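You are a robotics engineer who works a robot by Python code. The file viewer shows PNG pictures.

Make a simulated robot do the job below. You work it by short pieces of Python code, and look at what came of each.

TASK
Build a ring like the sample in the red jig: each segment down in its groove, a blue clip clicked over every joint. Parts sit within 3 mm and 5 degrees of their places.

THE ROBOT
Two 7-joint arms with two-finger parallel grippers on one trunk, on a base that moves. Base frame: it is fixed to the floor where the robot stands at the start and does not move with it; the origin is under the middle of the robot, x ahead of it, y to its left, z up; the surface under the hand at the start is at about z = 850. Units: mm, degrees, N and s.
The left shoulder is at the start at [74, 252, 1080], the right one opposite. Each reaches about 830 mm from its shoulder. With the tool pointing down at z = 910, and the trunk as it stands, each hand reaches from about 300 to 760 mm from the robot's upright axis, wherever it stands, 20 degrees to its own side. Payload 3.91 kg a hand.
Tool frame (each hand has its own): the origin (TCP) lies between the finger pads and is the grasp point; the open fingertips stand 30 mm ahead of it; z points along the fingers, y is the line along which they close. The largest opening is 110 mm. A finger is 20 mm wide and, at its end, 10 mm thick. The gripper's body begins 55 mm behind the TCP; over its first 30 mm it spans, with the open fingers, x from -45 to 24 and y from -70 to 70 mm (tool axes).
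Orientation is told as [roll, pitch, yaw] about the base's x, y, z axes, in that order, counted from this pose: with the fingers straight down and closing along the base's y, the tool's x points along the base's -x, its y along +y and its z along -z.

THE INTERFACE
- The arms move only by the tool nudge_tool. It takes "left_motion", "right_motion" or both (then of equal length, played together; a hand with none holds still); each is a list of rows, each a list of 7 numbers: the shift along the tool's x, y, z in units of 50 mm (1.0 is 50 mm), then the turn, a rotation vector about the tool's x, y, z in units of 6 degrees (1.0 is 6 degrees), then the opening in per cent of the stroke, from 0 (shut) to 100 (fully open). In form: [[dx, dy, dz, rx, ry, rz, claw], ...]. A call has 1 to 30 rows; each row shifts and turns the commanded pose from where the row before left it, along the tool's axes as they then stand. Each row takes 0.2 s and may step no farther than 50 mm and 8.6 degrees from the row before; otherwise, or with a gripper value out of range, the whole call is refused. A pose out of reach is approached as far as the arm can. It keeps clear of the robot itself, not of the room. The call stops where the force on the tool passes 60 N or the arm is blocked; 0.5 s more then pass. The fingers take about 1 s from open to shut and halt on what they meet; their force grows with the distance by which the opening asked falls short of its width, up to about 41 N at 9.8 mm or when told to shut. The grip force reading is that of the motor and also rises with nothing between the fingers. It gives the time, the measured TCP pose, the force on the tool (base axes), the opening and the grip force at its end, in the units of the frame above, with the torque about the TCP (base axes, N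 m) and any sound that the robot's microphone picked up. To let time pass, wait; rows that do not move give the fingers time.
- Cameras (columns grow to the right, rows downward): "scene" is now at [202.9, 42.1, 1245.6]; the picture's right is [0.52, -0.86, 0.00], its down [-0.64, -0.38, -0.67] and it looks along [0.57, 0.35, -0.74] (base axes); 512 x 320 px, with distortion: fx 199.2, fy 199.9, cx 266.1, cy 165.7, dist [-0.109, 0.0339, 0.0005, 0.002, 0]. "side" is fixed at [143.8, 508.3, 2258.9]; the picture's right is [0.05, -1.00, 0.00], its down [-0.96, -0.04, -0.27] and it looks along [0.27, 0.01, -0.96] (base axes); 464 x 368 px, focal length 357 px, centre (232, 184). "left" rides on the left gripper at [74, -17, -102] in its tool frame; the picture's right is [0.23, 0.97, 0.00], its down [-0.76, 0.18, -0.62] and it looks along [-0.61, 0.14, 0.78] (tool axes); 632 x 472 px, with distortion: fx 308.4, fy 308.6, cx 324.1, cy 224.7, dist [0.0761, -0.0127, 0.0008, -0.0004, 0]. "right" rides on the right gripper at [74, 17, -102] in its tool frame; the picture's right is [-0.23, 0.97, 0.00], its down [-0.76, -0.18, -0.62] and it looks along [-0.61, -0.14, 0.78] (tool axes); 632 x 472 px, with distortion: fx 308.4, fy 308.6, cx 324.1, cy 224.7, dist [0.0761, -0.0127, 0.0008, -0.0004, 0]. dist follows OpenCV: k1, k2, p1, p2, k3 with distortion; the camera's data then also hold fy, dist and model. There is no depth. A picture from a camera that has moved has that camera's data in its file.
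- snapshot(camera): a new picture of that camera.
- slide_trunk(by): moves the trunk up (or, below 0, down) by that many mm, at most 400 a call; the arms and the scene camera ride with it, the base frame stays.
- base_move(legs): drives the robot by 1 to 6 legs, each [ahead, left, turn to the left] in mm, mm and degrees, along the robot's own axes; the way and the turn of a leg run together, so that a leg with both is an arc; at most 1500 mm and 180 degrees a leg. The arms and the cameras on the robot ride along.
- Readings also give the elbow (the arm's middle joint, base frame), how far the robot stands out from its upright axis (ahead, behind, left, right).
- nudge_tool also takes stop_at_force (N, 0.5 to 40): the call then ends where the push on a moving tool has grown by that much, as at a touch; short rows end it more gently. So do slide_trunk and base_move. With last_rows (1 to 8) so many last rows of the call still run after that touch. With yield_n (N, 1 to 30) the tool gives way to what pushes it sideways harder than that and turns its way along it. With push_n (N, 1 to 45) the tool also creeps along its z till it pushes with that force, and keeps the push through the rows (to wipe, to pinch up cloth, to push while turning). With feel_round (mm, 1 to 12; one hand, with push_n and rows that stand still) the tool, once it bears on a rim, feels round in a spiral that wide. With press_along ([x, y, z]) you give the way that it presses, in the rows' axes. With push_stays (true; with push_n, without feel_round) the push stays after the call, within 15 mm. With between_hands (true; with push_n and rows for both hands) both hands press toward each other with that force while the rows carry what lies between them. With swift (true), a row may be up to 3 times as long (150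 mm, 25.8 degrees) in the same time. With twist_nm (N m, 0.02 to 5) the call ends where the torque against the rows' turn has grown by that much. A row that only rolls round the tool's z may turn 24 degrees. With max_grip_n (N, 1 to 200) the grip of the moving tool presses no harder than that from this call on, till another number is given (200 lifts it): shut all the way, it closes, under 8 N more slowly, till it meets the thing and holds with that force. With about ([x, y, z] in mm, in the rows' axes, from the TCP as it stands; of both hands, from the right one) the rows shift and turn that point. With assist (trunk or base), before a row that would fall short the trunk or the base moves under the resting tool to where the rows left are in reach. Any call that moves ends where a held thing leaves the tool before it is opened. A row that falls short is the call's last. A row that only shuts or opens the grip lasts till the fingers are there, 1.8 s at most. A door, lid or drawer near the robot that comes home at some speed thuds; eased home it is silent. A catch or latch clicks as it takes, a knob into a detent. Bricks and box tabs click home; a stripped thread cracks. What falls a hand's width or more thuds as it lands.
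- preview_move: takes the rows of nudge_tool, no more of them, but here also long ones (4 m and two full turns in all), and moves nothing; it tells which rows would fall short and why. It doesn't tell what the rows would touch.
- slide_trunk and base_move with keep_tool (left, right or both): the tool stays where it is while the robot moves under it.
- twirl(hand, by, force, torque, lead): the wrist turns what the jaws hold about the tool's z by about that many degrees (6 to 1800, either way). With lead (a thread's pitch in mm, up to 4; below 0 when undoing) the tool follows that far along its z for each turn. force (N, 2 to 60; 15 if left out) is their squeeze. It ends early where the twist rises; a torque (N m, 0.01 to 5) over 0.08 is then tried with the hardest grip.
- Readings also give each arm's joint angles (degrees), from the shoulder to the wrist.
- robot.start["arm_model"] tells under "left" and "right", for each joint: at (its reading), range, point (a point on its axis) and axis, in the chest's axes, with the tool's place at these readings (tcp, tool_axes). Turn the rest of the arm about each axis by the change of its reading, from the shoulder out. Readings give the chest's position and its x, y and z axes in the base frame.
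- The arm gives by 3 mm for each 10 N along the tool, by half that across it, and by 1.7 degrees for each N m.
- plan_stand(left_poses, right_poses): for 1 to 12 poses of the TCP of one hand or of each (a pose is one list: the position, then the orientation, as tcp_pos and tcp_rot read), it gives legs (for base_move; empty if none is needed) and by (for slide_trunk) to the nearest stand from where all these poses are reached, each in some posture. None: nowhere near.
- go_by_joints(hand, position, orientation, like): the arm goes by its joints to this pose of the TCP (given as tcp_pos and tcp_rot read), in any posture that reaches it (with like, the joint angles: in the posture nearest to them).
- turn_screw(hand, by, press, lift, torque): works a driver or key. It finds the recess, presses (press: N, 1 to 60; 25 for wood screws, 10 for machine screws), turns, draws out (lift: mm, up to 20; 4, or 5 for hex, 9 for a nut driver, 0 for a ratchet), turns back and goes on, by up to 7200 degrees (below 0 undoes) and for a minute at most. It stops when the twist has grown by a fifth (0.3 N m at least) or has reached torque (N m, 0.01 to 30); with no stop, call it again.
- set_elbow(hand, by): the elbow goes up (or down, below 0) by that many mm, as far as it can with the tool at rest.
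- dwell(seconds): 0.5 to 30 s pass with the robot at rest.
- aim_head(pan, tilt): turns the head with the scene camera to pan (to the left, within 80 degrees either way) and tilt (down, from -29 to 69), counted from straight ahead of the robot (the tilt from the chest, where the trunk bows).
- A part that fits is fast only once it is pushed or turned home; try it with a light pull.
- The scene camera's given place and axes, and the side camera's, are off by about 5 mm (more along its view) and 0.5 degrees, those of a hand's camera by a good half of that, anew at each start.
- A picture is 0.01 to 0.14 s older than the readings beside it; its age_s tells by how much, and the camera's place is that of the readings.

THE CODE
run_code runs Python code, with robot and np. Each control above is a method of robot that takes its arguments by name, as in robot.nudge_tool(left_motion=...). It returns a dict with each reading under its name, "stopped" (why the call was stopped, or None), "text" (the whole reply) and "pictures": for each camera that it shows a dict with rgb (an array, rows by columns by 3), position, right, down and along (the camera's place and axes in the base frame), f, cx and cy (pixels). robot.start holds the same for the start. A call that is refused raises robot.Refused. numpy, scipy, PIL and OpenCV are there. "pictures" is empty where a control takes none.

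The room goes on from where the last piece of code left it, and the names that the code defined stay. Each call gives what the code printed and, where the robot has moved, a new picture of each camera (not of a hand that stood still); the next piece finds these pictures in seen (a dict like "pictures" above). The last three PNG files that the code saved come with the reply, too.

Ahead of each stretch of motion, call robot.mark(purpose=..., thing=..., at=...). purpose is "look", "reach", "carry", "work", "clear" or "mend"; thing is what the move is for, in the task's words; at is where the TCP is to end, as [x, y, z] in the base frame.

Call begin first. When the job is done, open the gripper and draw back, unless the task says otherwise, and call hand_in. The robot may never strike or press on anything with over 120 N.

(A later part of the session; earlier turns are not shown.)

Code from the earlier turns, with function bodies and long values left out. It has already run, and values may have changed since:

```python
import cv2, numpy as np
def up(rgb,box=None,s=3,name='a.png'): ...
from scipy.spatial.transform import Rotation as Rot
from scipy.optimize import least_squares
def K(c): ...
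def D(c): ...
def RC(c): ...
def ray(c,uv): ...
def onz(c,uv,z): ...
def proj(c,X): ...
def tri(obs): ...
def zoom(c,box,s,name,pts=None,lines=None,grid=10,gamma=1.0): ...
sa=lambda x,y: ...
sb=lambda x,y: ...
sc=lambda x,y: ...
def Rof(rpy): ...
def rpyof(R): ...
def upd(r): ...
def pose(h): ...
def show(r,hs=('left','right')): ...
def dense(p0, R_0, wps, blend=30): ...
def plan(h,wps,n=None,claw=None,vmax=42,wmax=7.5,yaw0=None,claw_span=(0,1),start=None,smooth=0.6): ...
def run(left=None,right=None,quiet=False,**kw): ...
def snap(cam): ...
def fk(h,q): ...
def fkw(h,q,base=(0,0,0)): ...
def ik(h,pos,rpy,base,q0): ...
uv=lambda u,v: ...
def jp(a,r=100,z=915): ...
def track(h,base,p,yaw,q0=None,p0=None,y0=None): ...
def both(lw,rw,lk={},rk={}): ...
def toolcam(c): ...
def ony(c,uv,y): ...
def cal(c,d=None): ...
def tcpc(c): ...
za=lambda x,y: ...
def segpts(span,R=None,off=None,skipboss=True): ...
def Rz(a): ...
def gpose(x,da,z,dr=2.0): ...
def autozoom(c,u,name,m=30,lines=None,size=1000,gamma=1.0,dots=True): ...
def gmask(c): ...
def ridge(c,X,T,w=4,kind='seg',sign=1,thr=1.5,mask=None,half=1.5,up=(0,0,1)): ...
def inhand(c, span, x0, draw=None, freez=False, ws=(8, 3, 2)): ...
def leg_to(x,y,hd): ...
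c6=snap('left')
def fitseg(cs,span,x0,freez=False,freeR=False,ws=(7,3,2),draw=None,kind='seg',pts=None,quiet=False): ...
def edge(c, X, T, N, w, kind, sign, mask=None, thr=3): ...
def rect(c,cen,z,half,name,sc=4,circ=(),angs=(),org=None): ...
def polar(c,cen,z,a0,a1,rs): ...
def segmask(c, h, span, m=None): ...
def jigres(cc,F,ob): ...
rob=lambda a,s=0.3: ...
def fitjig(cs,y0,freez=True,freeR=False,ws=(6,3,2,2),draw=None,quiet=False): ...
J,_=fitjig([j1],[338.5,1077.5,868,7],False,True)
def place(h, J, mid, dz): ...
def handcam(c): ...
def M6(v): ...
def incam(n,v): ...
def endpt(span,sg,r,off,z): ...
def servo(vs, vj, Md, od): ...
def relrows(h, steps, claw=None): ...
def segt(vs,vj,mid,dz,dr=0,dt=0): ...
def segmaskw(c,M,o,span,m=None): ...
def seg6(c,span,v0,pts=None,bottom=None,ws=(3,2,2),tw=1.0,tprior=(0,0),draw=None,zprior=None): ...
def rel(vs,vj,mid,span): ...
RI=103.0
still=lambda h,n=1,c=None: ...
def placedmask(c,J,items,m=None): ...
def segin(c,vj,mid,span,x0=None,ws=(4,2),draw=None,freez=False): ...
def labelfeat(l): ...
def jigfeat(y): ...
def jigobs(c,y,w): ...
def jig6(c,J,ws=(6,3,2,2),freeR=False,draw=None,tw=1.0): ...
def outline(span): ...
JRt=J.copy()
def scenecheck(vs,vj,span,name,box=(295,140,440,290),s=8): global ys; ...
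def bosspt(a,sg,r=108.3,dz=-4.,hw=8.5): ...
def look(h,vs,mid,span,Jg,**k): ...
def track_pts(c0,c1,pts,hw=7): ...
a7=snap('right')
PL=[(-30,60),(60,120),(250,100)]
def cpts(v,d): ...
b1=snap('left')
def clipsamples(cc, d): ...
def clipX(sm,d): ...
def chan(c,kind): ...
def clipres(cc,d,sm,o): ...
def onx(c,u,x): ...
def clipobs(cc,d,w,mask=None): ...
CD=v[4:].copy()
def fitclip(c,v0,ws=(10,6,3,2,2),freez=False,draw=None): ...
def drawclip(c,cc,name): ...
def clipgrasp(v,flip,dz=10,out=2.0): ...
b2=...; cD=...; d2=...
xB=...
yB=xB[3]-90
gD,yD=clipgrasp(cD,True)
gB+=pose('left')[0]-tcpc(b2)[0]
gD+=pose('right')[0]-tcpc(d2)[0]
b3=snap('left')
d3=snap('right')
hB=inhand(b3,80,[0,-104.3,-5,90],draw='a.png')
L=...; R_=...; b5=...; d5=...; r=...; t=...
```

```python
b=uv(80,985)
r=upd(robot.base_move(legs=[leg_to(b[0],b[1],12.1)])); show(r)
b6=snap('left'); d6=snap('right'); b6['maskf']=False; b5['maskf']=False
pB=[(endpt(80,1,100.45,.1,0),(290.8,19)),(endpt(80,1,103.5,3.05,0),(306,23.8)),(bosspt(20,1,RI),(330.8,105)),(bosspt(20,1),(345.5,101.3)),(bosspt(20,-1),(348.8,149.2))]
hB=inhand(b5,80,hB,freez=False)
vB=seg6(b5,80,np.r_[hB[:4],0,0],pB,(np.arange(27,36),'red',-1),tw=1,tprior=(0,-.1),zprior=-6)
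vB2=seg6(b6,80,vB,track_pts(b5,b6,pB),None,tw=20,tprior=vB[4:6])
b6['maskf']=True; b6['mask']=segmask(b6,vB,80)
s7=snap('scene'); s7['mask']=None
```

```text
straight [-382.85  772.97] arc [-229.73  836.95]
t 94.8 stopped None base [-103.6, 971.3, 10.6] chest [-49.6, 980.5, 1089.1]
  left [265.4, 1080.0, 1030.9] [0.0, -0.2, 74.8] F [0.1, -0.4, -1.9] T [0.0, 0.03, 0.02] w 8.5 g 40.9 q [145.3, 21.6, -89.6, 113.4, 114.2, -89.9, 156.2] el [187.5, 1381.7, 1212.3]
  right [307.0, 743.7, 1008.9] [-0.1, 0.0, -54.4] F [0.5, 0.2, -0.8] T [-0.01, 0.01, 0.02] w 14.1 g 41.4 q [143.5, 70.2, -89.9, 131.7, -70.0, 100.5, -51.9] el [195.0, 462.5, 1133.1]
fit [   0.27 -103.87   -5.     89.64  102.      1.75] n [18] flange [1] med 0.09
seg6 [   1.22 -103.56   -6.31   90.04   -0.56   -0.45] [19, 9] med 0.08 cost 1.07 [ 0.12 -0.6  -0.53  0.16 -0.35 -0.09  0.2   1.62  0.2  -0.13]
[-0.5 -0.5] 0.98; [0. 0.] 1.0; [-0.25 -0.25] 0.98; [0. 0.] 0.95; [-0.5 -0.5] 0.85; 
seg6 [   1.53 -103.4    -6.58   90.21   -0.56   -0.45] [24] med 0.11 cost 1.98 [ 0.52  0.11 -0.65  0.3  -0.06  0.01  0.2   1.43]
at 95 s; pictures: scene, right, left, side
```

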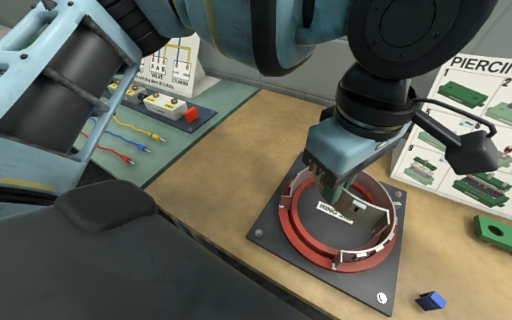

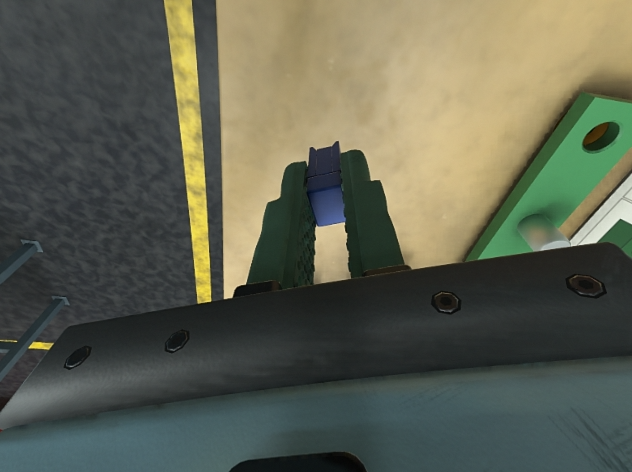

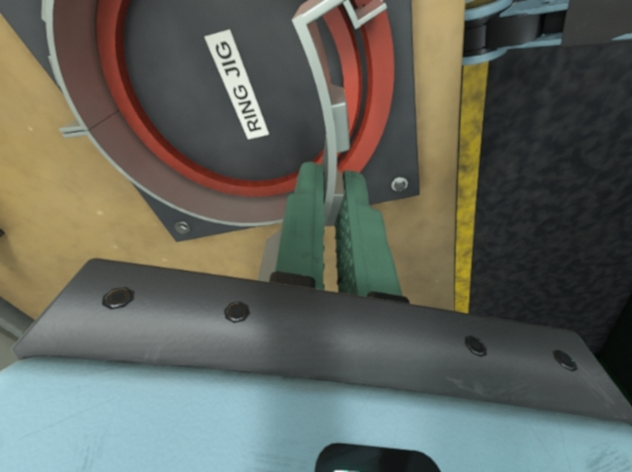

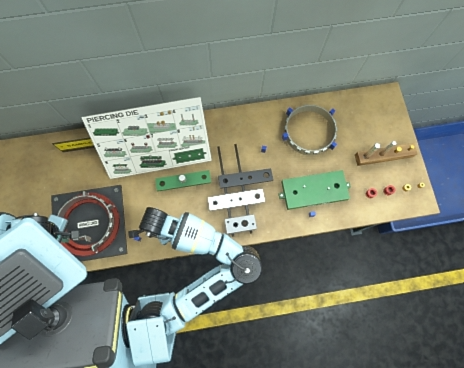

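```python
q=onz(cal(b6),[(205,35.5),(230,29.5),(268.5,134.5),(248,139)],858.8); print(q.mean(0),np.degrees(np.arctan2(*(q[3]+q[2]-q[0]-q[1])[1::-1]))-95.02)
J[:4]=[*q.mean(0)[:2],870.5,np.degrees(np.arctan2(*(q[3]+q[2]-q[0]-q[1])[1::-1]))-95.02]
b6['mask']=placedmask(b6,J,PL,segmask(b6,vB,80)); vj=jig6(b6,J,tw=.5); rel(vB,vj,160,80)
def segin(c,vj,mid,span,x0=None,ws=(3,2),draw=None,freez=False):
    n=incam(handcam(c),vj); n['maskf']=True
    x=fitseg([n],span,[0,0,38,mid] if x0 is None else x0,freez,ws=ws,draw=draw)[0]; rel(np.r_[x[:4],0,0],np.zeros(6),mid,span); return x
for m,s_ in PL: segin(b6,vj,m,s_)
cj=cal(incam(handcam(b6),vj)); zoom(b6,(290,0,420,70),10,'a.png',lines=[proj(cj,l@Rz(250).T+[0,0,38]) for l in outline(100)[::2]],grid=5)
va7=jig6(a7,JRt,tw=.5); cj7=cal(incam(handcam(a7),va7)); zoom(a7,(50,245,150,325),11,'b.png',lines=[proj(cj7,l@Rz(60).T+[0,0,38]) for l in outline(120)[::3]],grid=5)
zoom(b6,(50,110,130,150),14,'c.png',grid=5)
```

```text
[ 337.87 1076.87  858.8 ] 6.2261585325672115
jig6 [  13.52  -71.15 -160.71  -68.31   -0.37    0.28] {'in': 64, 'out': 29, 'mark': 0, 'label': 48} med 0.06 tilt prior [0.05 0.21] world [ 338.19 1076.78  870.37] 6.61
  at -40.0 radial,tangential,z [-34.09 -13.99 104.71]
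  at 0 radial,tangential,z [-33.23  10.48 103.79]
  at 40.0 radial,tangential,z [-16.84  28.67 103.04]
fit [ -0.38   0.39  38.   -30.41 102.     1.75] n [28] flange [9] med 0.03
  at -30.0 radial,tangential,z [ -0.53  -0.87 -12.  ]
  at 0 radial,tangential,z [ -0.53  -0.58 -12.  ]
  at 30.0 radial,tangential,z [ -0.39  -0.34 -12.  ]
fit [  0.09  -0.24  38.    60.25 102.     1.75] n [52] flange [9] med 0.04
  at -60.0 radial,tangential,z [  0.09   0.22 -12.  ]
  at 0 radial,tangential,z [ -0.16   0.26 -12.  ]
  at 60.0 radial,tangential,z [ -0.25   0.49 -12.  ]
fit [  0.17  -0.83  38.   249.84 102.     1.75] n [13] flange [9] med 0.03
  at -50.0 radial,tangential,z [  0.13   0.55 -12.  ]
  at 0 radial,tangential,z [  0.72   0.15 -12.  ]
  at 50.0 radial,tangential,z [  0.8   -0.56 -12.  ]
jig6 [   0.37 -107.01  -85.   -169.13   -0.2    -0.68] {'in': 73, 'out': 51, 'mark': 6, 'label': 48} med 0.13 tilt prior [-0.2  -0.48] world [ 337.33 1073.65  871.25] 6.42
at 95 s; pictures: a.png, b.png, c.png
```

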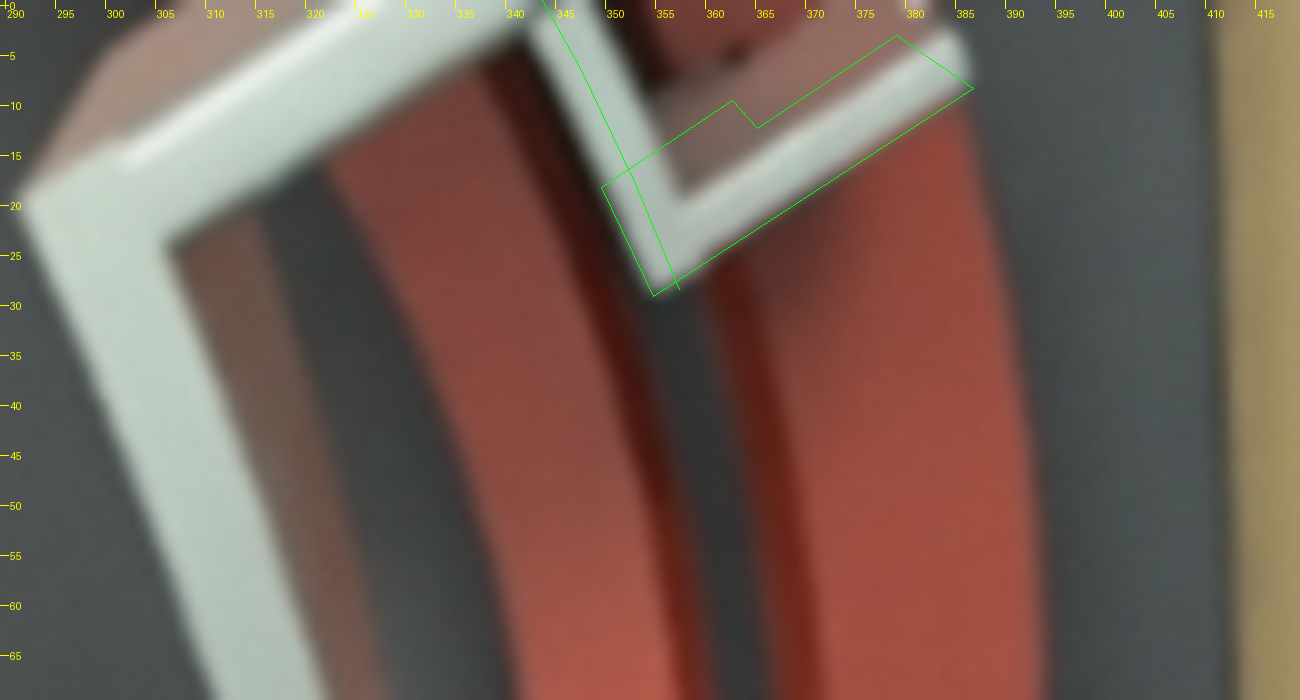

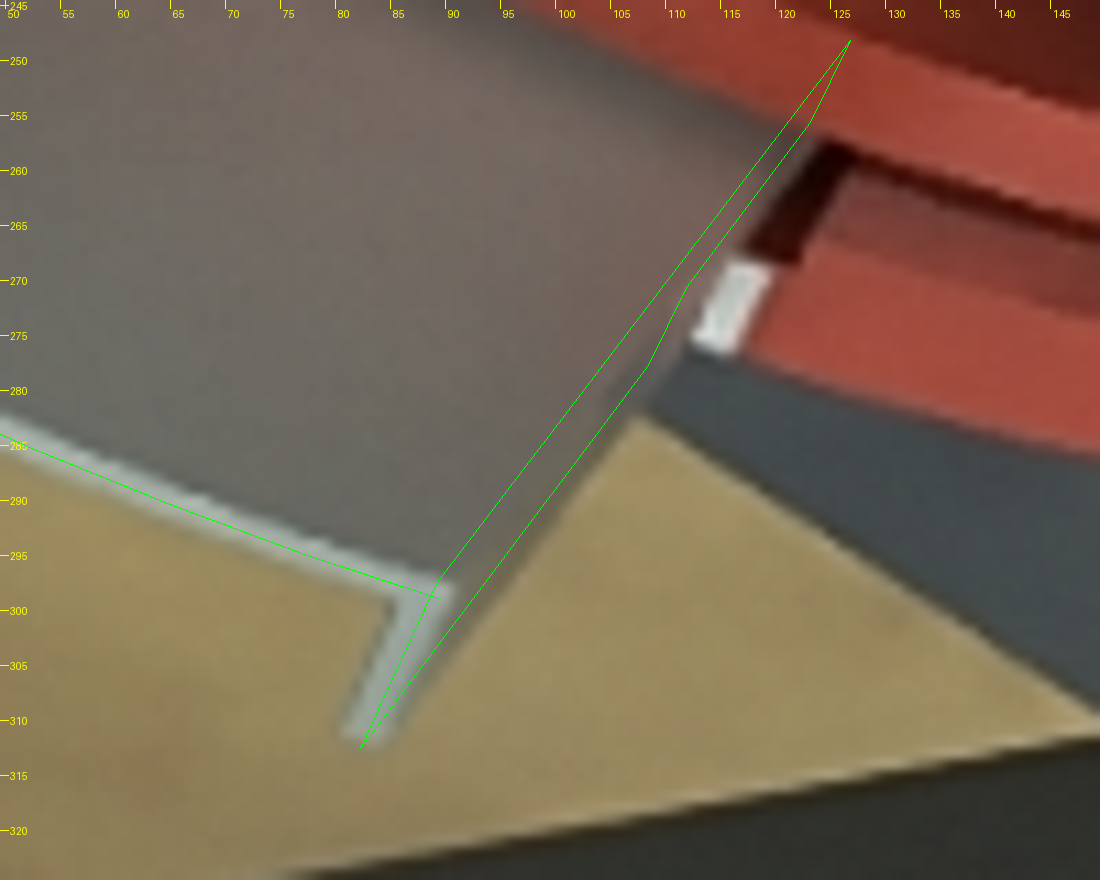

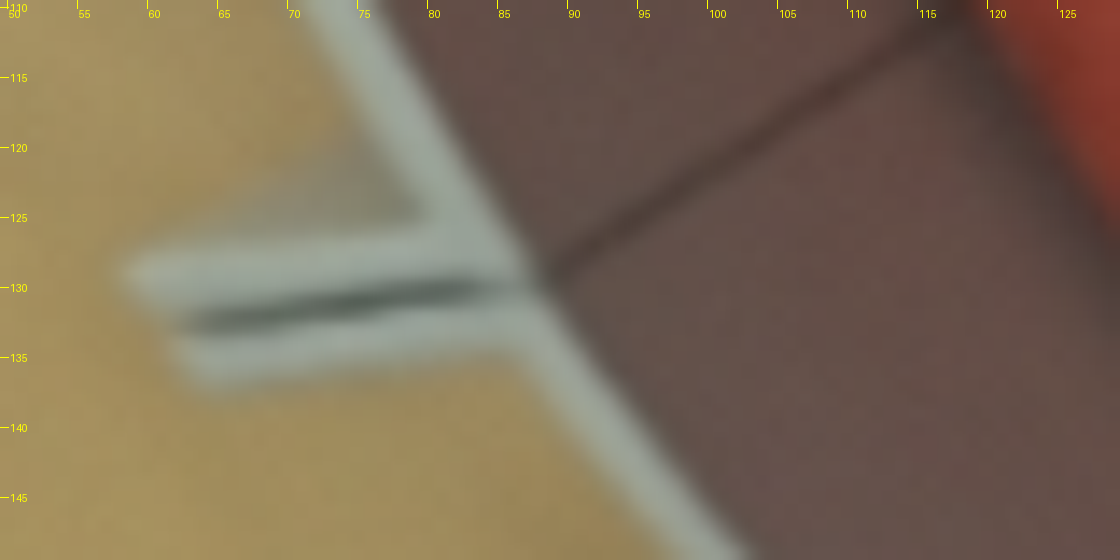

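```python
J[:4]=[338.2,1076.8,870.4,6.61]
robot.mark(purpose='carry',thing='80 degree segment',at=[236,1101,914])
o1,M1=segt(vB,vj,160,55,dr=6.5,dt=.6); o,M=segt(vB,vj,160,3.5,dr=6,dt=.6)
r=run(left=relrows('left',[(o1,M1,4),(o,M,4),(o,M,1)]))
b7,vj=look('left',vB,160,80,J)
scenecheck(vB,vj,80,'a.png',(260,160,400,280),9)
```

```text
t 96.8 stopped None base [-103.7, 971.4, 10.6] chest [-49.7, 980.5, 1089.3]
  left [233.1, 1098.4, 927.6] [0.4, 0.5, 76.5] F [1.0, -0.4, -3.1] T [-0.04, 0.03, 0.02] w 8.5 g 40.9 q [137.3, 25.6, -98.1, 126.6, 101.7, -80.3, 165.2] el [198.8, 1401.3, 1162.4]
   left joints allow a turn about the tool's z of [340.0, -20.0]
jig6 [   2.64 -108.57  -56.65  -69.88   -0.84   -0.74] {'in': 35, 'out': 18, 'mark': 0, 'label': 48} med 0.08 tilt prior [-0.46 -0.45] world [ 337.54 1076.4   870.42] 6.62
  at -40.0 radial,tangential,z [2.8  3.55 0.47]
  at 0 radial,tangential,z [4.52 0.88 0.92]
  at 40.0 radial,tangential,z [ 4.12 -2.26  1.15]
at 97 s; pictures: scene, left, side, a.png
```

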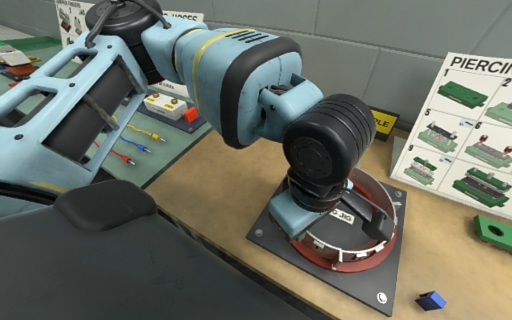

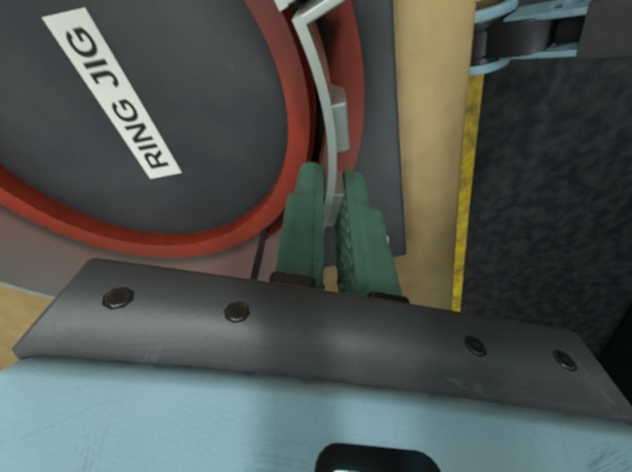

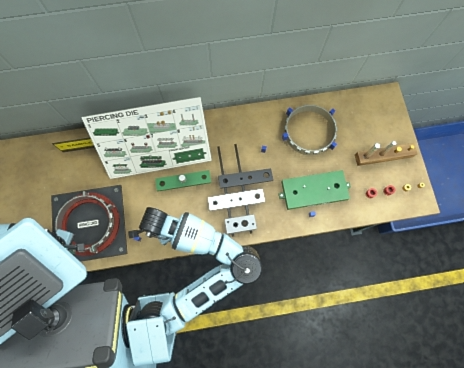

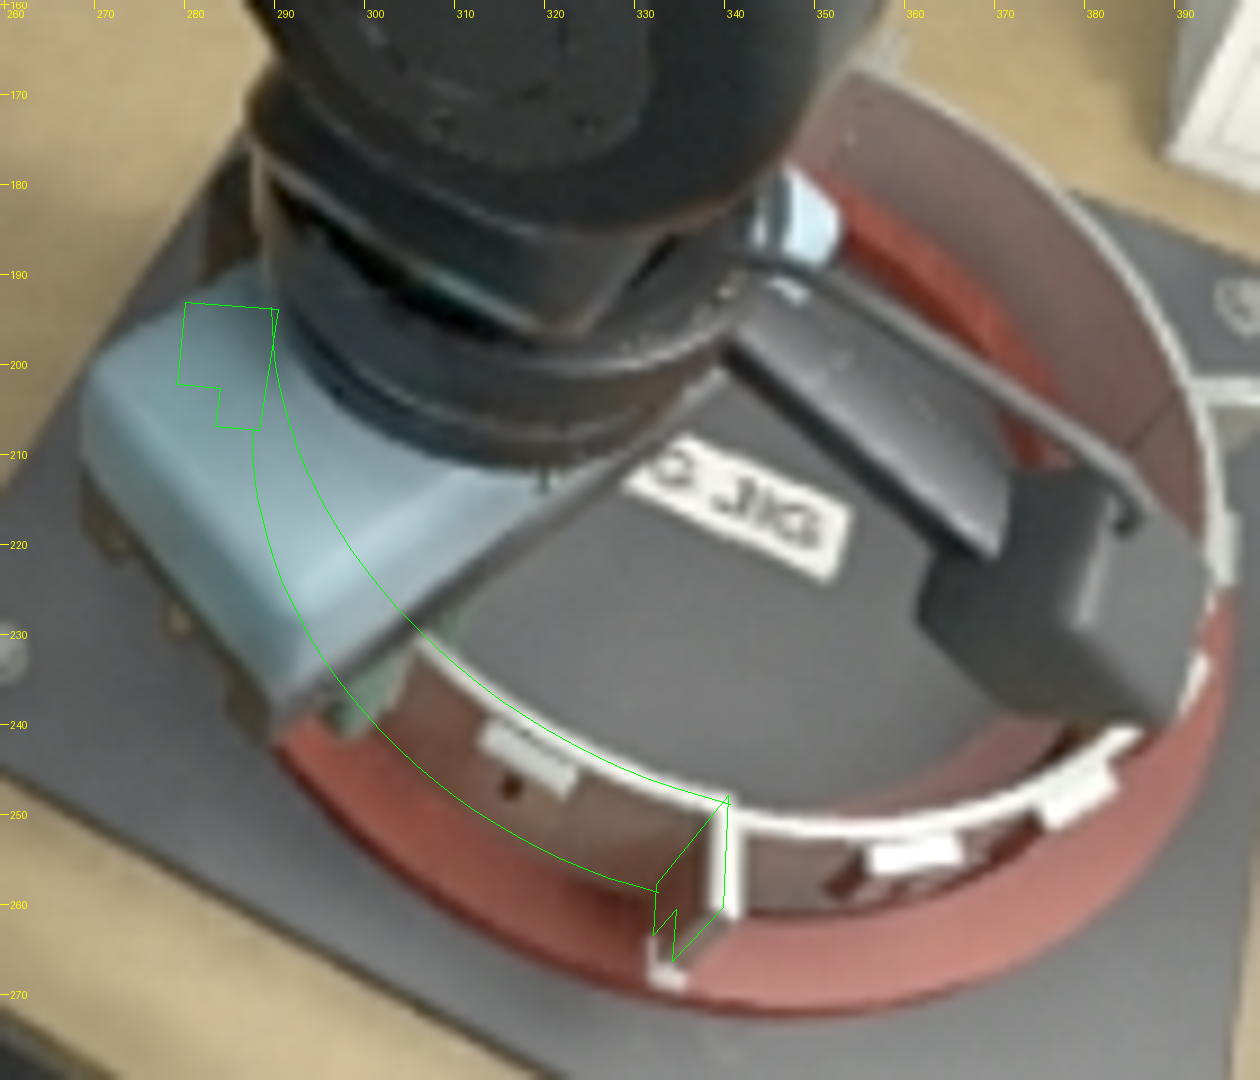

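```python
o1,M1=segt(vB,vj,160,1.3,dr=-0.1,dt=.5)
r=run(left=relrows('left',[(o1,M1,2),(o1,M1,1)]))
b8,vj=look('left',vB,160,80,J)
zoom(b8,(260,0,370,70),10,'a.png')
```

```text
t 97.5 stopped None base [-103.7, 971.4, 10.6] chest [-49.7, 980.4, 1089.3]
  left [236.1, 1097.4, 930.5] [-0.4, 0.3, 77.0] F [0.3, 0.1, -2.5] T [0.01, 0.01, 0.0] w 8.5 g 40.9 q [137.5, 25.6, -98.0, 126.3, 101.3, -80.4, 165.5] el [198.3, 1404.4, 1163.1]
   left joints allow a turn about the tool's z of [340.0, -20.0]
jig6 [   0.94 -104.32  -59.5   -70.35   -0.13   -0.67] {'in': 38, 'out': 18, 'mark': 0, 'label': 48} med 0.06 tilt prior [ 0.28 -0.46] world [ 337.94 1075.04  870.92] 6.68
  at -40.0 radial,tangential,z [0.66 0.34 2.35]
  at 0 radial,tangential,z [ 0.27 -0.01  2.43]
  at 40.0 radial,tangential,z [-0.24 -0.02  2.87]
at 98 s; pictures: scene, left, side, a.png
```

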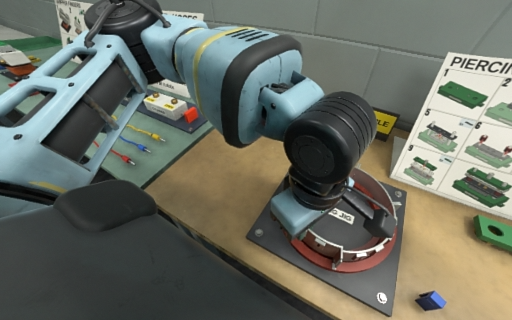

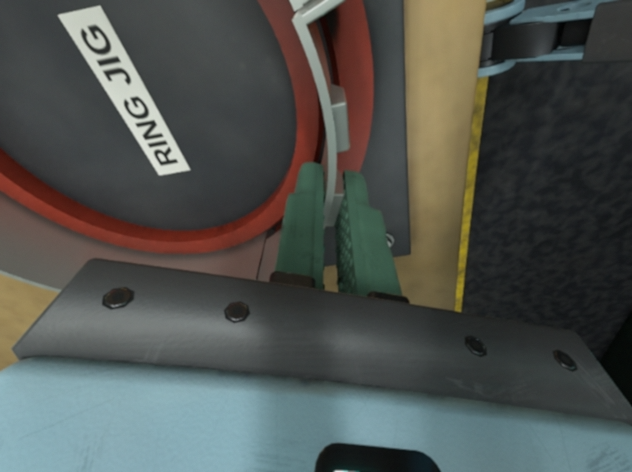

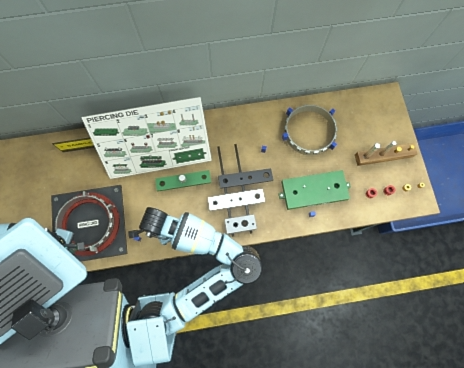

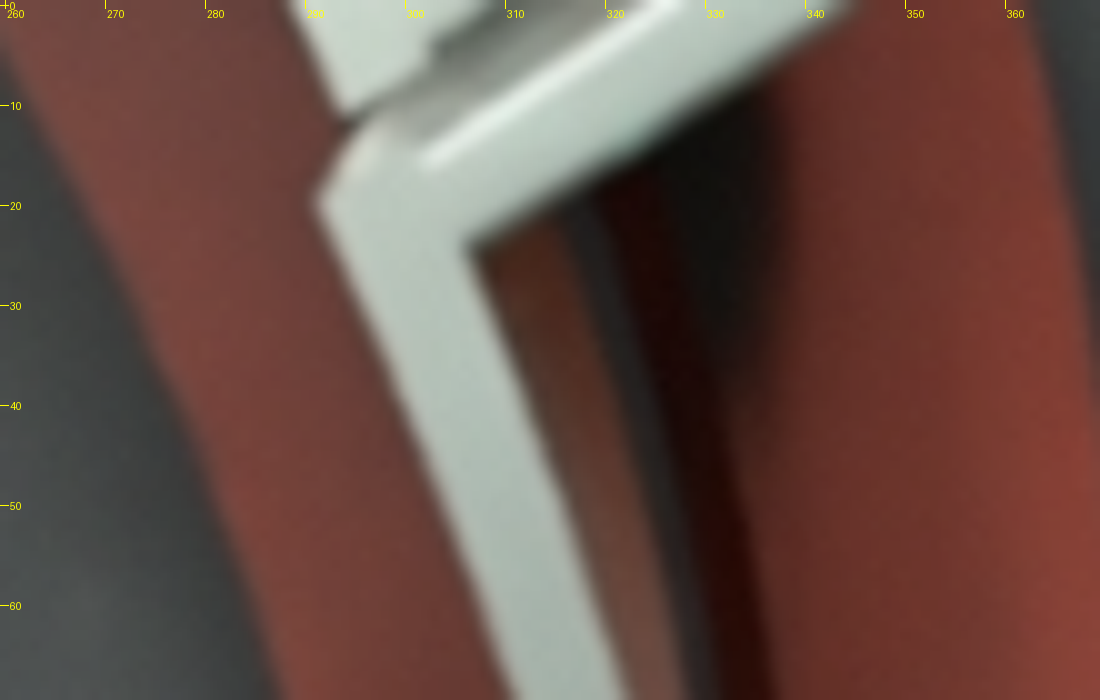

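```python
o=M6(vj)@np.array([0,0,-16.3])+[-0.2,0,0]
r=run(left=relrows('left',[(o,np.eye(3),5)]),stop_at_force=9)
b9,vj=look('left',vB,160,80,J)
zoom(b9,(260,0,370,70),10,'a.png')
```

```text
t 98.8 stopped None base [-103.7, 971.4, 10.6] chest [-49.9, 980.5, 1089.4]
  left [237.2, 1097.1, 915.2] [-0.5, 0.3, 77.0] F [0.0, 0.2, 0.8] T [-0.03, 0.05, -0.01] w 8.5 g 40.8 q [135.9, 25.4, -99.3, 126.6, 99.0, -79.5, 166.0] el [200.2, 1399.8, 1154.0]
   left joints allow a turn about the tool's z of [340.0, -20.0]
jig6 [   0.7  -104.16  -45.03  -70.33   -0.11   -0.67] {'in': 31, 'out': 17, 'mark': 0, 'label': 48} med 0.08 tilt prior [ 0.25 -0.44] world [ 337.88 1074.84  871.38] 6.64
  at -40.0 radial,tangential,z [  0.61   0.16 -12.14]
  at 0 radial,tangential,z [  0.14  -0.11 -12.07]
  at 40.0 radial,tangential,z [ -0.39  -0.03 -11.63]
at 99 s; pictures: scene, left, side, a.png
```

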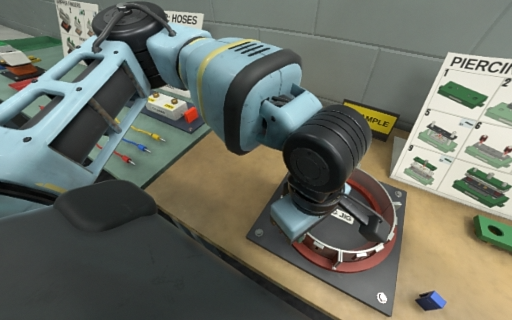

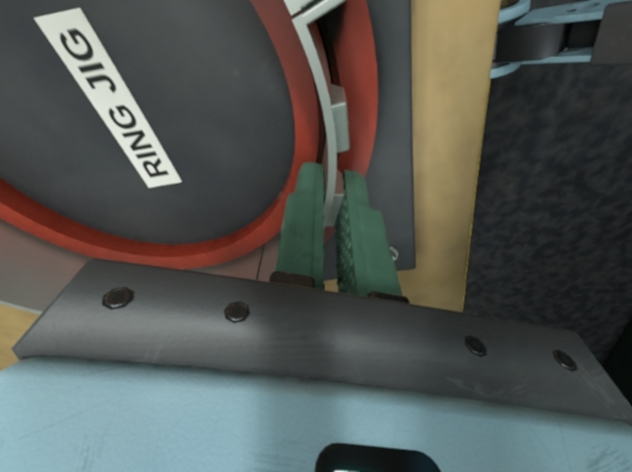

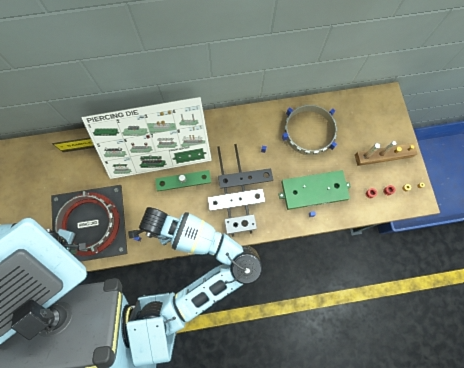

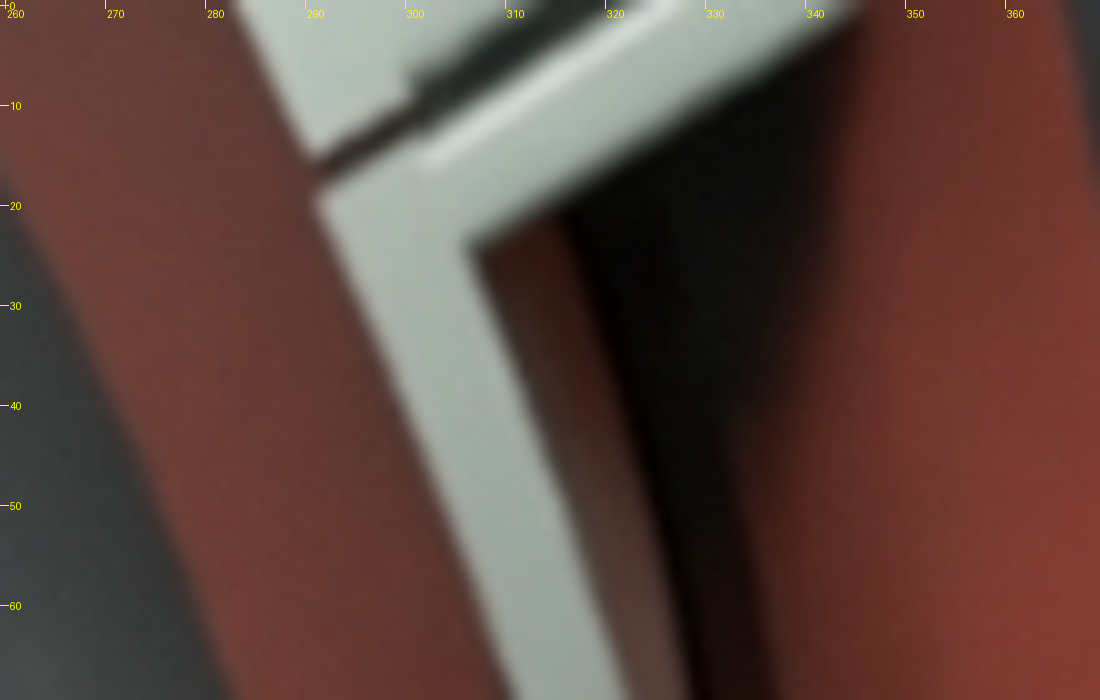

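```python
def fitring(c,x0,ws=(10,5,2,2)):
    x=np.array(x0,float); t=np.radians(np.arange(0,360,2.)); X=102*np.c_[np.cos(t),np.sin(t),0*t]; T=np.c_[-np.sin(t),np.cos(t),0*t]; cc=cal(c); m=gmask(c)
    for w in ws:
        o=ridge(cc,X+x,T,w,mask=m); s=least_squares(lambda y:np.r_[rob(((proj(cc,X[o[:,0].astype(int)]+y)-o[:,1:3])*o[:,3:5]).sum(1)),(y[2]-x[2])*(5 if w>3 else .1)],x); x=s.x
    print('ring',x,len(o),np.median(abs(s.fun))); return x
def circ3(c,u):
    e=onz(cal(c),u,896.5)[:,:2]; return np.r_[least_squares(lambda y:np.hypot(*(e-y).T)-102,[765,200]).x,896.5]
for c,u,cl in((c6,[(2,140),(80,188),(140,198),(200,178),(226,110)],[(25,181),(167,213)]),(b1,[(310,255),(350,211),(420,196),(480,222),(494,262)],[(499,217)]),(b5,[(5,240),(50,192),(130,196),(200,234),(228,272)],[(106,186)])):
    x=fitring(c,circ3(c,u))
    for k,p in enumerate(cl):
        q=onz(cal(c),p,x[2]+11); a=np.degrees(np.arctan2(q[1]-x[1],q[0]-x[0])); v=fitclip(c,np.r_[q,a],draw='a.png' if c is c6 and k==0 else None); print('   r',np.hypot(*(v[:2]-x[:2])),'ang',np.degrees(np.arctan2(v[1]-x[1],v[0]-x[0])))
def clip6(c,pts,v0,tw=1.):
    n=handcam(c); X=np.array([p[0] for p in pts],float); u=np.array([p[1] for p in pts]); v0=np.array(v0,float)
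    s=least_squares(lambda v:np.r_[(proj(cal(incam(n,v)),X)-u).ravel(),(v-v0)[2:]*[1,1.5,1.5,tw]],v0); print('clip6',s.x,s.fun.round(1)); return s.x
a_,b_,h_=CD
vc=clip6(d5,[((a_,b_,-h_),(309,146.6)),((a_,-b_,-h_),(338.1,140.1)),((-a_,7,0),(316.5,226.8)),((-a_,-7,0),(346,221.7)),((a_,7,0),(306.3,191.8)),((a_,-7,0),(340.7,185.6))],[2.5,0,-10,180,0,0])
```

```text
ring [769.25 200.79 898.42] 87 0.08702450114866384
clip [842.94 290.93 909.42  49.74] 26 0.04
   r 116.42940772012396 ang 50.73435764850649
clip [728.57 308.99 909.42 109.4 ] 34 0.11
   r 115.59590553753985 ang 110.60282001247872
ring [767.27 195.92 895.81] 107 0.12363509436103395
clip [840.78 284.85 906.81  51.87] 40 0.18
   r 115.37966413737627 ang 50.42666717384655
ring [769.52 201.56 898.23] 66 0.12024330177417329
clip [ 696.94  112.04  909.23 -127.9 ] 40 0.13
   r 115.24928767205715 ang -129.03246180988072
clip6 [  3.57  -0.88  -9.93 179.33   0.45   0.36] [ 0.2 -0.  -0.8  0.5  0.1 -0.1  1.9 -0.4 -0.5  0.1 -0.9 -0.1  0.1 -1.   0.7  0.4]
at 99 s; pictures: a.png
```

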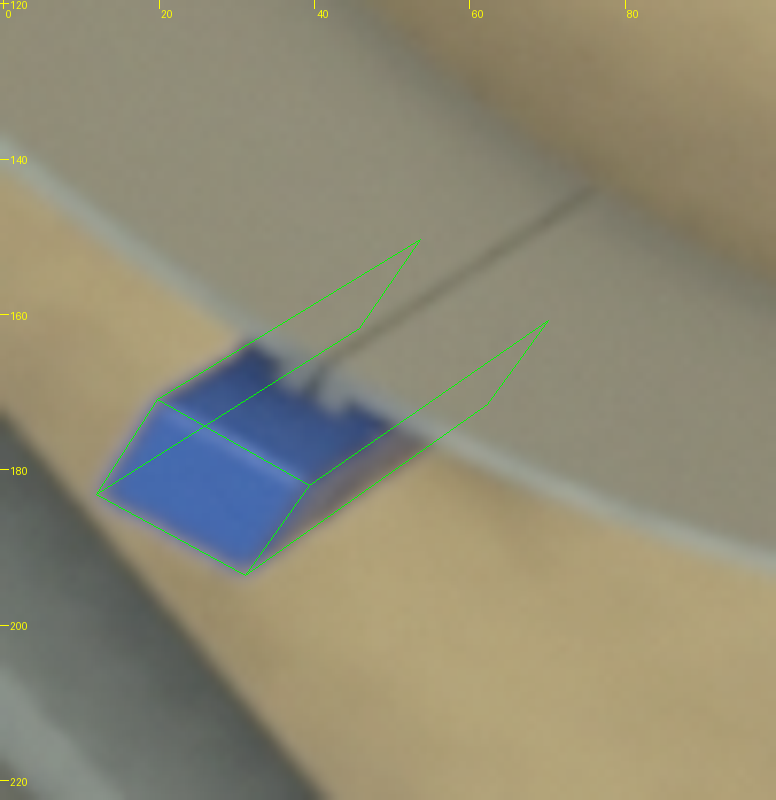

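```python
PL=[(-30,60),(60,120),(250,100),(160,80)]
robot.mark(purpose='clear',thing='80 degree segment',at=[237,1097,975])
r=run(left=[[0,0,-1/50,0,0,0,22],[0,0,0,0,0,0,26],[0,0,-.35,0,0,0,26],[0,0,-.6,0,0,0,26],[0,0,-.3,0,0,0,26]],quiet=True); b10=snap('left')
vc[3]=180; vc[4:]=[-.05,-.2]; vc=clip6(d5,[((a_,b_,-h_),(309,146.6)),((a_,-b_,-h_),(338.1,140.1)),((-a_,7,0),(316.5,226.8)),((a_,7,0),(306.3,191.8)),((a_,-7,0),(340.7,185.6))],vc)
def clipworld(vc,Jg,ang,dz,r=116.3):
    # dz: clip's lower end above the ring's top edge
    yaw=Jg[3]+ang-vc[3]; p=Jg[:3]+Rz(Jg[3]+ang)@[r,0,38+dz+CD[2]]-Rz(yaw)@vc[:3]; return p,(yaw+180)%360-180
JRt[:4]=[339.5,1073.5,871,6.55]
p,yaw=clipworld(vc,JRt,120,14); print(p,yaw)
robot.mark(purpose='carry',thing='blue clip',at=list(p-[0,0,45]))
L,R_=both([([245,1160,1015],[0,0,78]),([265,1447,1030],[0,0,87])],[([295,900,1020],[0,0,yaw]),(p+[3,-25,25],[0,0,yaw]),(p,[0,0,yaw])],dict(claw=32),dict(vmax=38))
L=plan('left',[([245,1160,1015],[0,0,78]),([265,1447,1030],[0,0,87])],claw=32,vmax=46); R_=R_+still('right'); L=L+still('left',len(R_)-len(L),32)
t=robot.preview_move(left_motion=L,right_motion=R_)['text']; print(len(L),t)
if 'every row' in t:
    r=run(left=L,right=R_); e1=snap('right'); e1['mask']=placedmask(e1,JRt,PL); vj=jig6(e1,JRt,ws=(10,6,3,2,2),tw=.5)
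    def crel(vc,vj,ang):
        M=Rz(-ang)@M6(vj).T@M6(vc); o=Rz(-ang)@M6(vj).T@(vc[:3]-vj[:3]); print('  clip top',o-[0,0,38],'bottom',o+M@[0,0,-CD[2]]-[0,0,38],'rot',Rot.from_matrix(M).as_rotvec(degrees=True))
    crel(vc,vj,120); zoom(e1,(270,90,390,240),7,'a.png',gamma=.8)
```

```text
clip6 [  3.34  -0.59  -9.61 179.67   0.25   0.25] [ 0.3  0.  -0.6  0.3  0.8 -0.  -0.1  0.1 -0.4 -0.4  0.3 -0.5  0.5  0.4]
[ 268.7  1169.95  974.4 ] -53.11886080923365
15 every row is in reach
t 103.7 stopped None base [-103.7, 971.4, 10.6] chest [-50.0, 980.4, 1089.5]
  left [264.2, 1445.5, 1032.9] [0.3, -0.1, 87.4] F [0.0, 0.1, -0.3] T [0.01, 0.04, 0.0] w 34.4 g 0.1 q [144.0, 71.1, -92.3, 107.5, 103.1, -106.4, 115.0] el [-10.7, 1555.9, 1132.7]
  right [266.7, 1167.7, 974.6] [0.2, -0.1, -53.4] F [-0.9, -0.2, -1.6] T [0.0, -0.02, 0.02] w 14.1 g 40.7 q [139.0, -7.0, -93.4, 86.5, -72.2, 85.7, -24.0] el [306.1, 861.7, 1175.7]
   left joints allow a turn about the tool's z of [280.0, -50.0]
   right joints allow a turn about the tool's z of [170.0, -150.0]
jig6 [ 120.01   -1.28 -103.33   59.45   -0.18   -0.21] {'in': 33, 'out': 76, 'mark': 0, 'label': 14} med 0.11 tilt prior [-0.21 -0.06] world [ 339.12 1071.02  870.51] 6.1
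  clip top [116.31   0.72  56.15] bottom [116.65   0.41  14.37] rot [-0.43 -0.47  0.22]
at 104 s; pictures: scene, right, left, side, a.png
```

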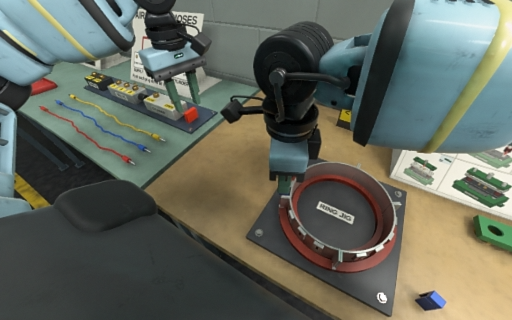

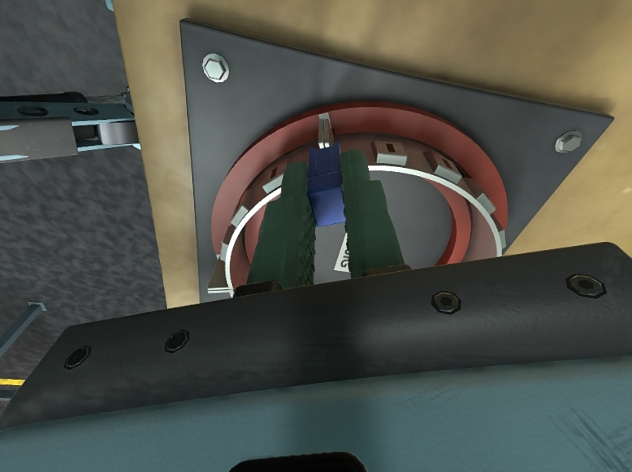

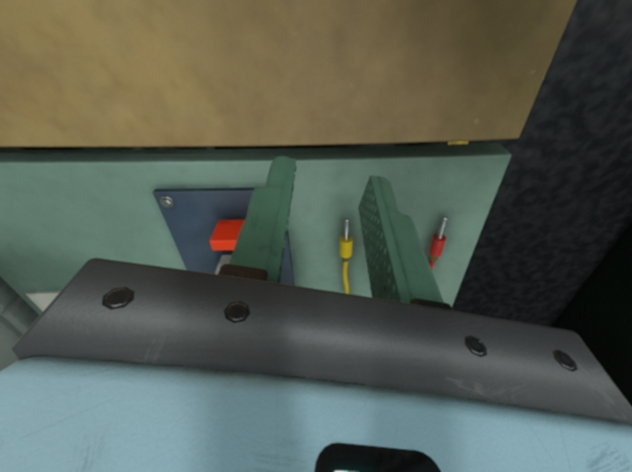

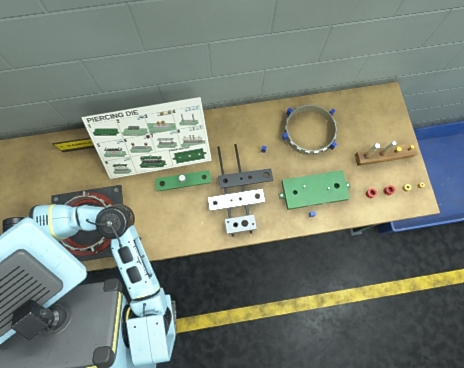

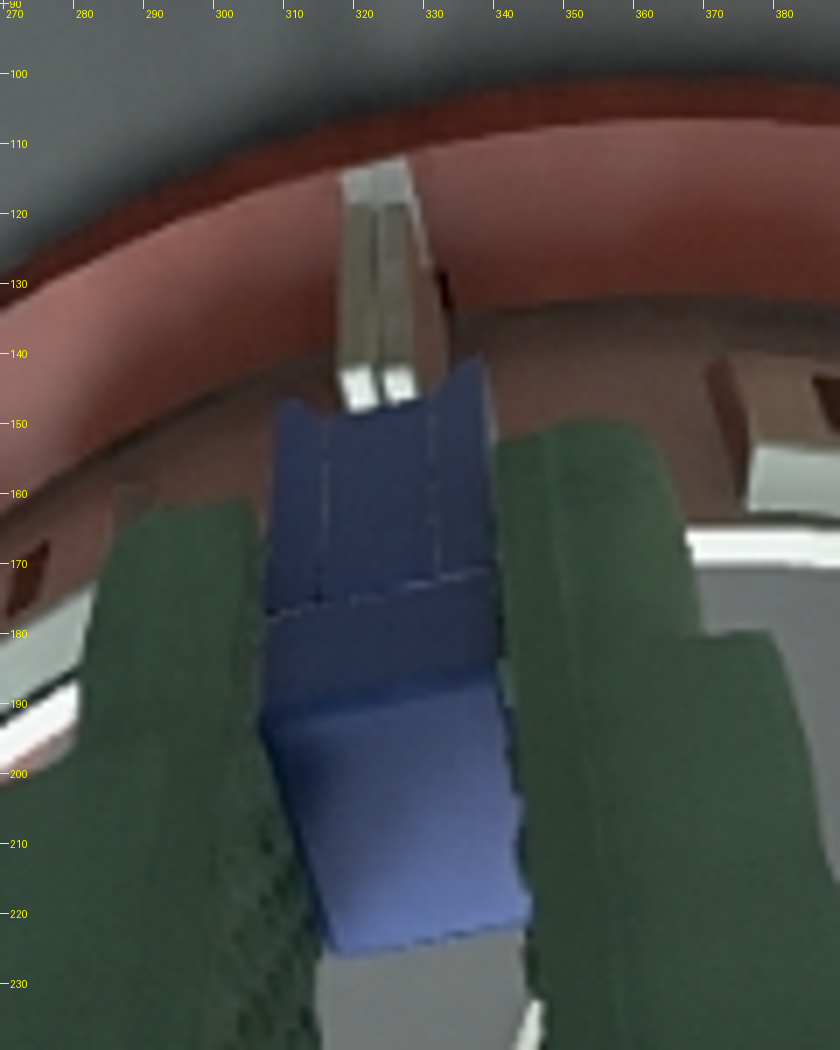

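```python
cj=cal(incam(handcam(e1),vj)); q=onz(cj,[(317.8,142.2),(322.3,141.7),(324,141.9),(328.4,141.3)],38)@Rz(120); print(q)
tc=q[:,1].mean(); rt=q[:,0].max()
def clipt(vc,vj,ang,dz,r,t): 
    o,M=servo(vc,vj,Rz(ang),Rz(ang)@[r,t,38+dz+CD[2]]); return o,M
vc[3:]=[179.85,0.05,-0.1]
rr=rt-120.7+116.0
o1,M1=clipt(vc,vj,120,3,rr,tc); o2,M2=clipt(vc,vj,120,-12,rr,tc); o3,M3=clipt(vc,vj,120,-33,rr-0.5,tc); print(o1,o3,Rot.from_matrix(M1).as_rotvec(degrees=True))
robot.mark(purpose='work',thing='blue clip over the joint',at=[268,1168,929])
r=run(right=relrows('right',[(o1,M1,2),(o2,M2,3),(o3,M3,5)]),stop_at_force=10)
e2=snap('right'); e2['mask']=placedmask(e2,JRt,PL); vj=jig6(e2,JRt,ws=(10,6,3,2,2),tw=.5); crel(vc,vj,120); zoom(e2,(270,110,390,240),7,'a.png',gamma=.7)
```

```text
[[121.2    4.58  38.  ]
 [120.92   2.1   38.  ]
 [120.6    1.21  38.  ]
 [120.4   -1.22  38.  ]]
[ -0.16  -0.91 -11.37] [  0.47  -1.03 -47.37] [-0.23 -0.11 -0.4 ]
t 106.1 stopped None base [-103.7, 971.3, 10.6] chest [-50.1, 982.5, 1089.7]
  right [268.0, 1168.8, 929.1] [-0.1, -0.2, -53.4] F [-0.5, -2.7, 7.8] T [-0.05, -0.03, -0.01] w 14.1 g 40.7 q [135.1, -7.5, -96.9, 87.5, -75.7, 82.3, -23.0] el [313.2, 863.1, 1154.6]
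   right joints allow a turn about the tool's z of [110.0, -150.0]
   heard snap
jig6 [119.85  -1.08 -59.    59.96   0.16  -0.1 ] {'in': 11, 'out': 73, 'mark': 2, 'label': 1} med 0.1 tilt prior [0.01 0.02] world [ 339.34 1071.44  870.75] 6.53
  clip top [116.42  -0.55  11.6 ] bottom [116.42  -0.47 -30.19] rot [ 0.11 -0.   -0.11]
at 106 s; pictures: scene, right, side, a.png
```

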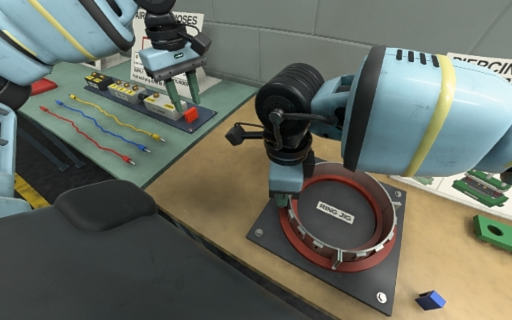

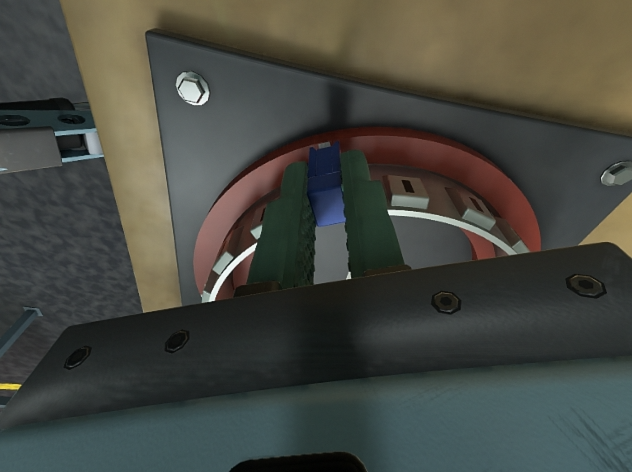

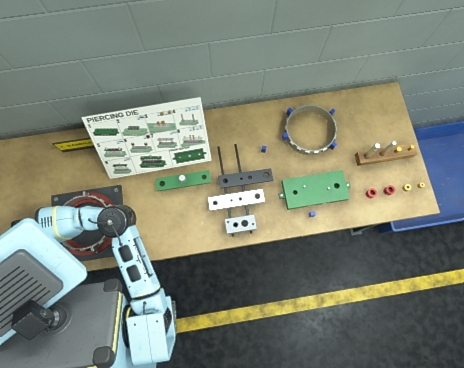

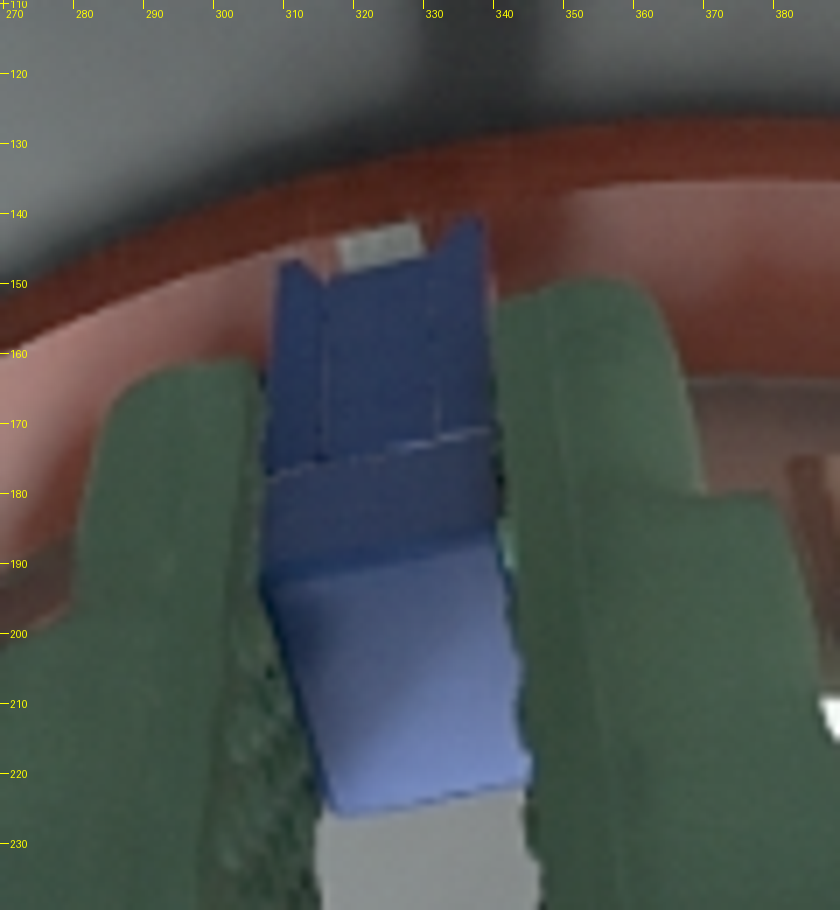

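```python
r=run(right=[[0,0,-3.5/50,0,0,0,0]]+still('right',3))
e3=snap('right'); e3['mask']=placedmask(e3,JRt,PL); vj=jig6(e3,JRt,ws=(10,6,3,2,2),tw=.5); crel(vc,vj,120)
```

```text
t 107.0 stopped None base [-103.7, 971.4, 10.6] chest [-49.7, 982.8, 1089.6]
  right [268.1, 1168.7, 929.1] [-0.1, -0.1, -53.4] F [-0.9, -0.3, 0.2] T [0.08, -0.06, -0.05] w 14.1 g 41.4 q [135.1, -7.4, -96.8, 87.7, -75.7, 82.2, -22.9] el [313.2, 863.1, 1154.6]
   left_mean force [-0.11, 0.01, -0.08]
   right_mean force [-0.03, -0.8, 0.36]
   right joints allow a turn about the tool's z of [110.0, -150.0]
jig6 [119.81  -1.06 -58.81  59.98   0.15  -0.23] {'in': 11, 'out': 73, 'mark': 2, 'label': 1} med 0.11 tilt prior [ 0.03 -0.1 ] world [ 339.4  1071.43  870.75] 6.55
  clip top [116.26  -0.56  11.67] bottom [116.36  -0.48 -30.12] rot [ 0.11 -0.13 -0.13]
at 107 s; pictures: scene, side
```

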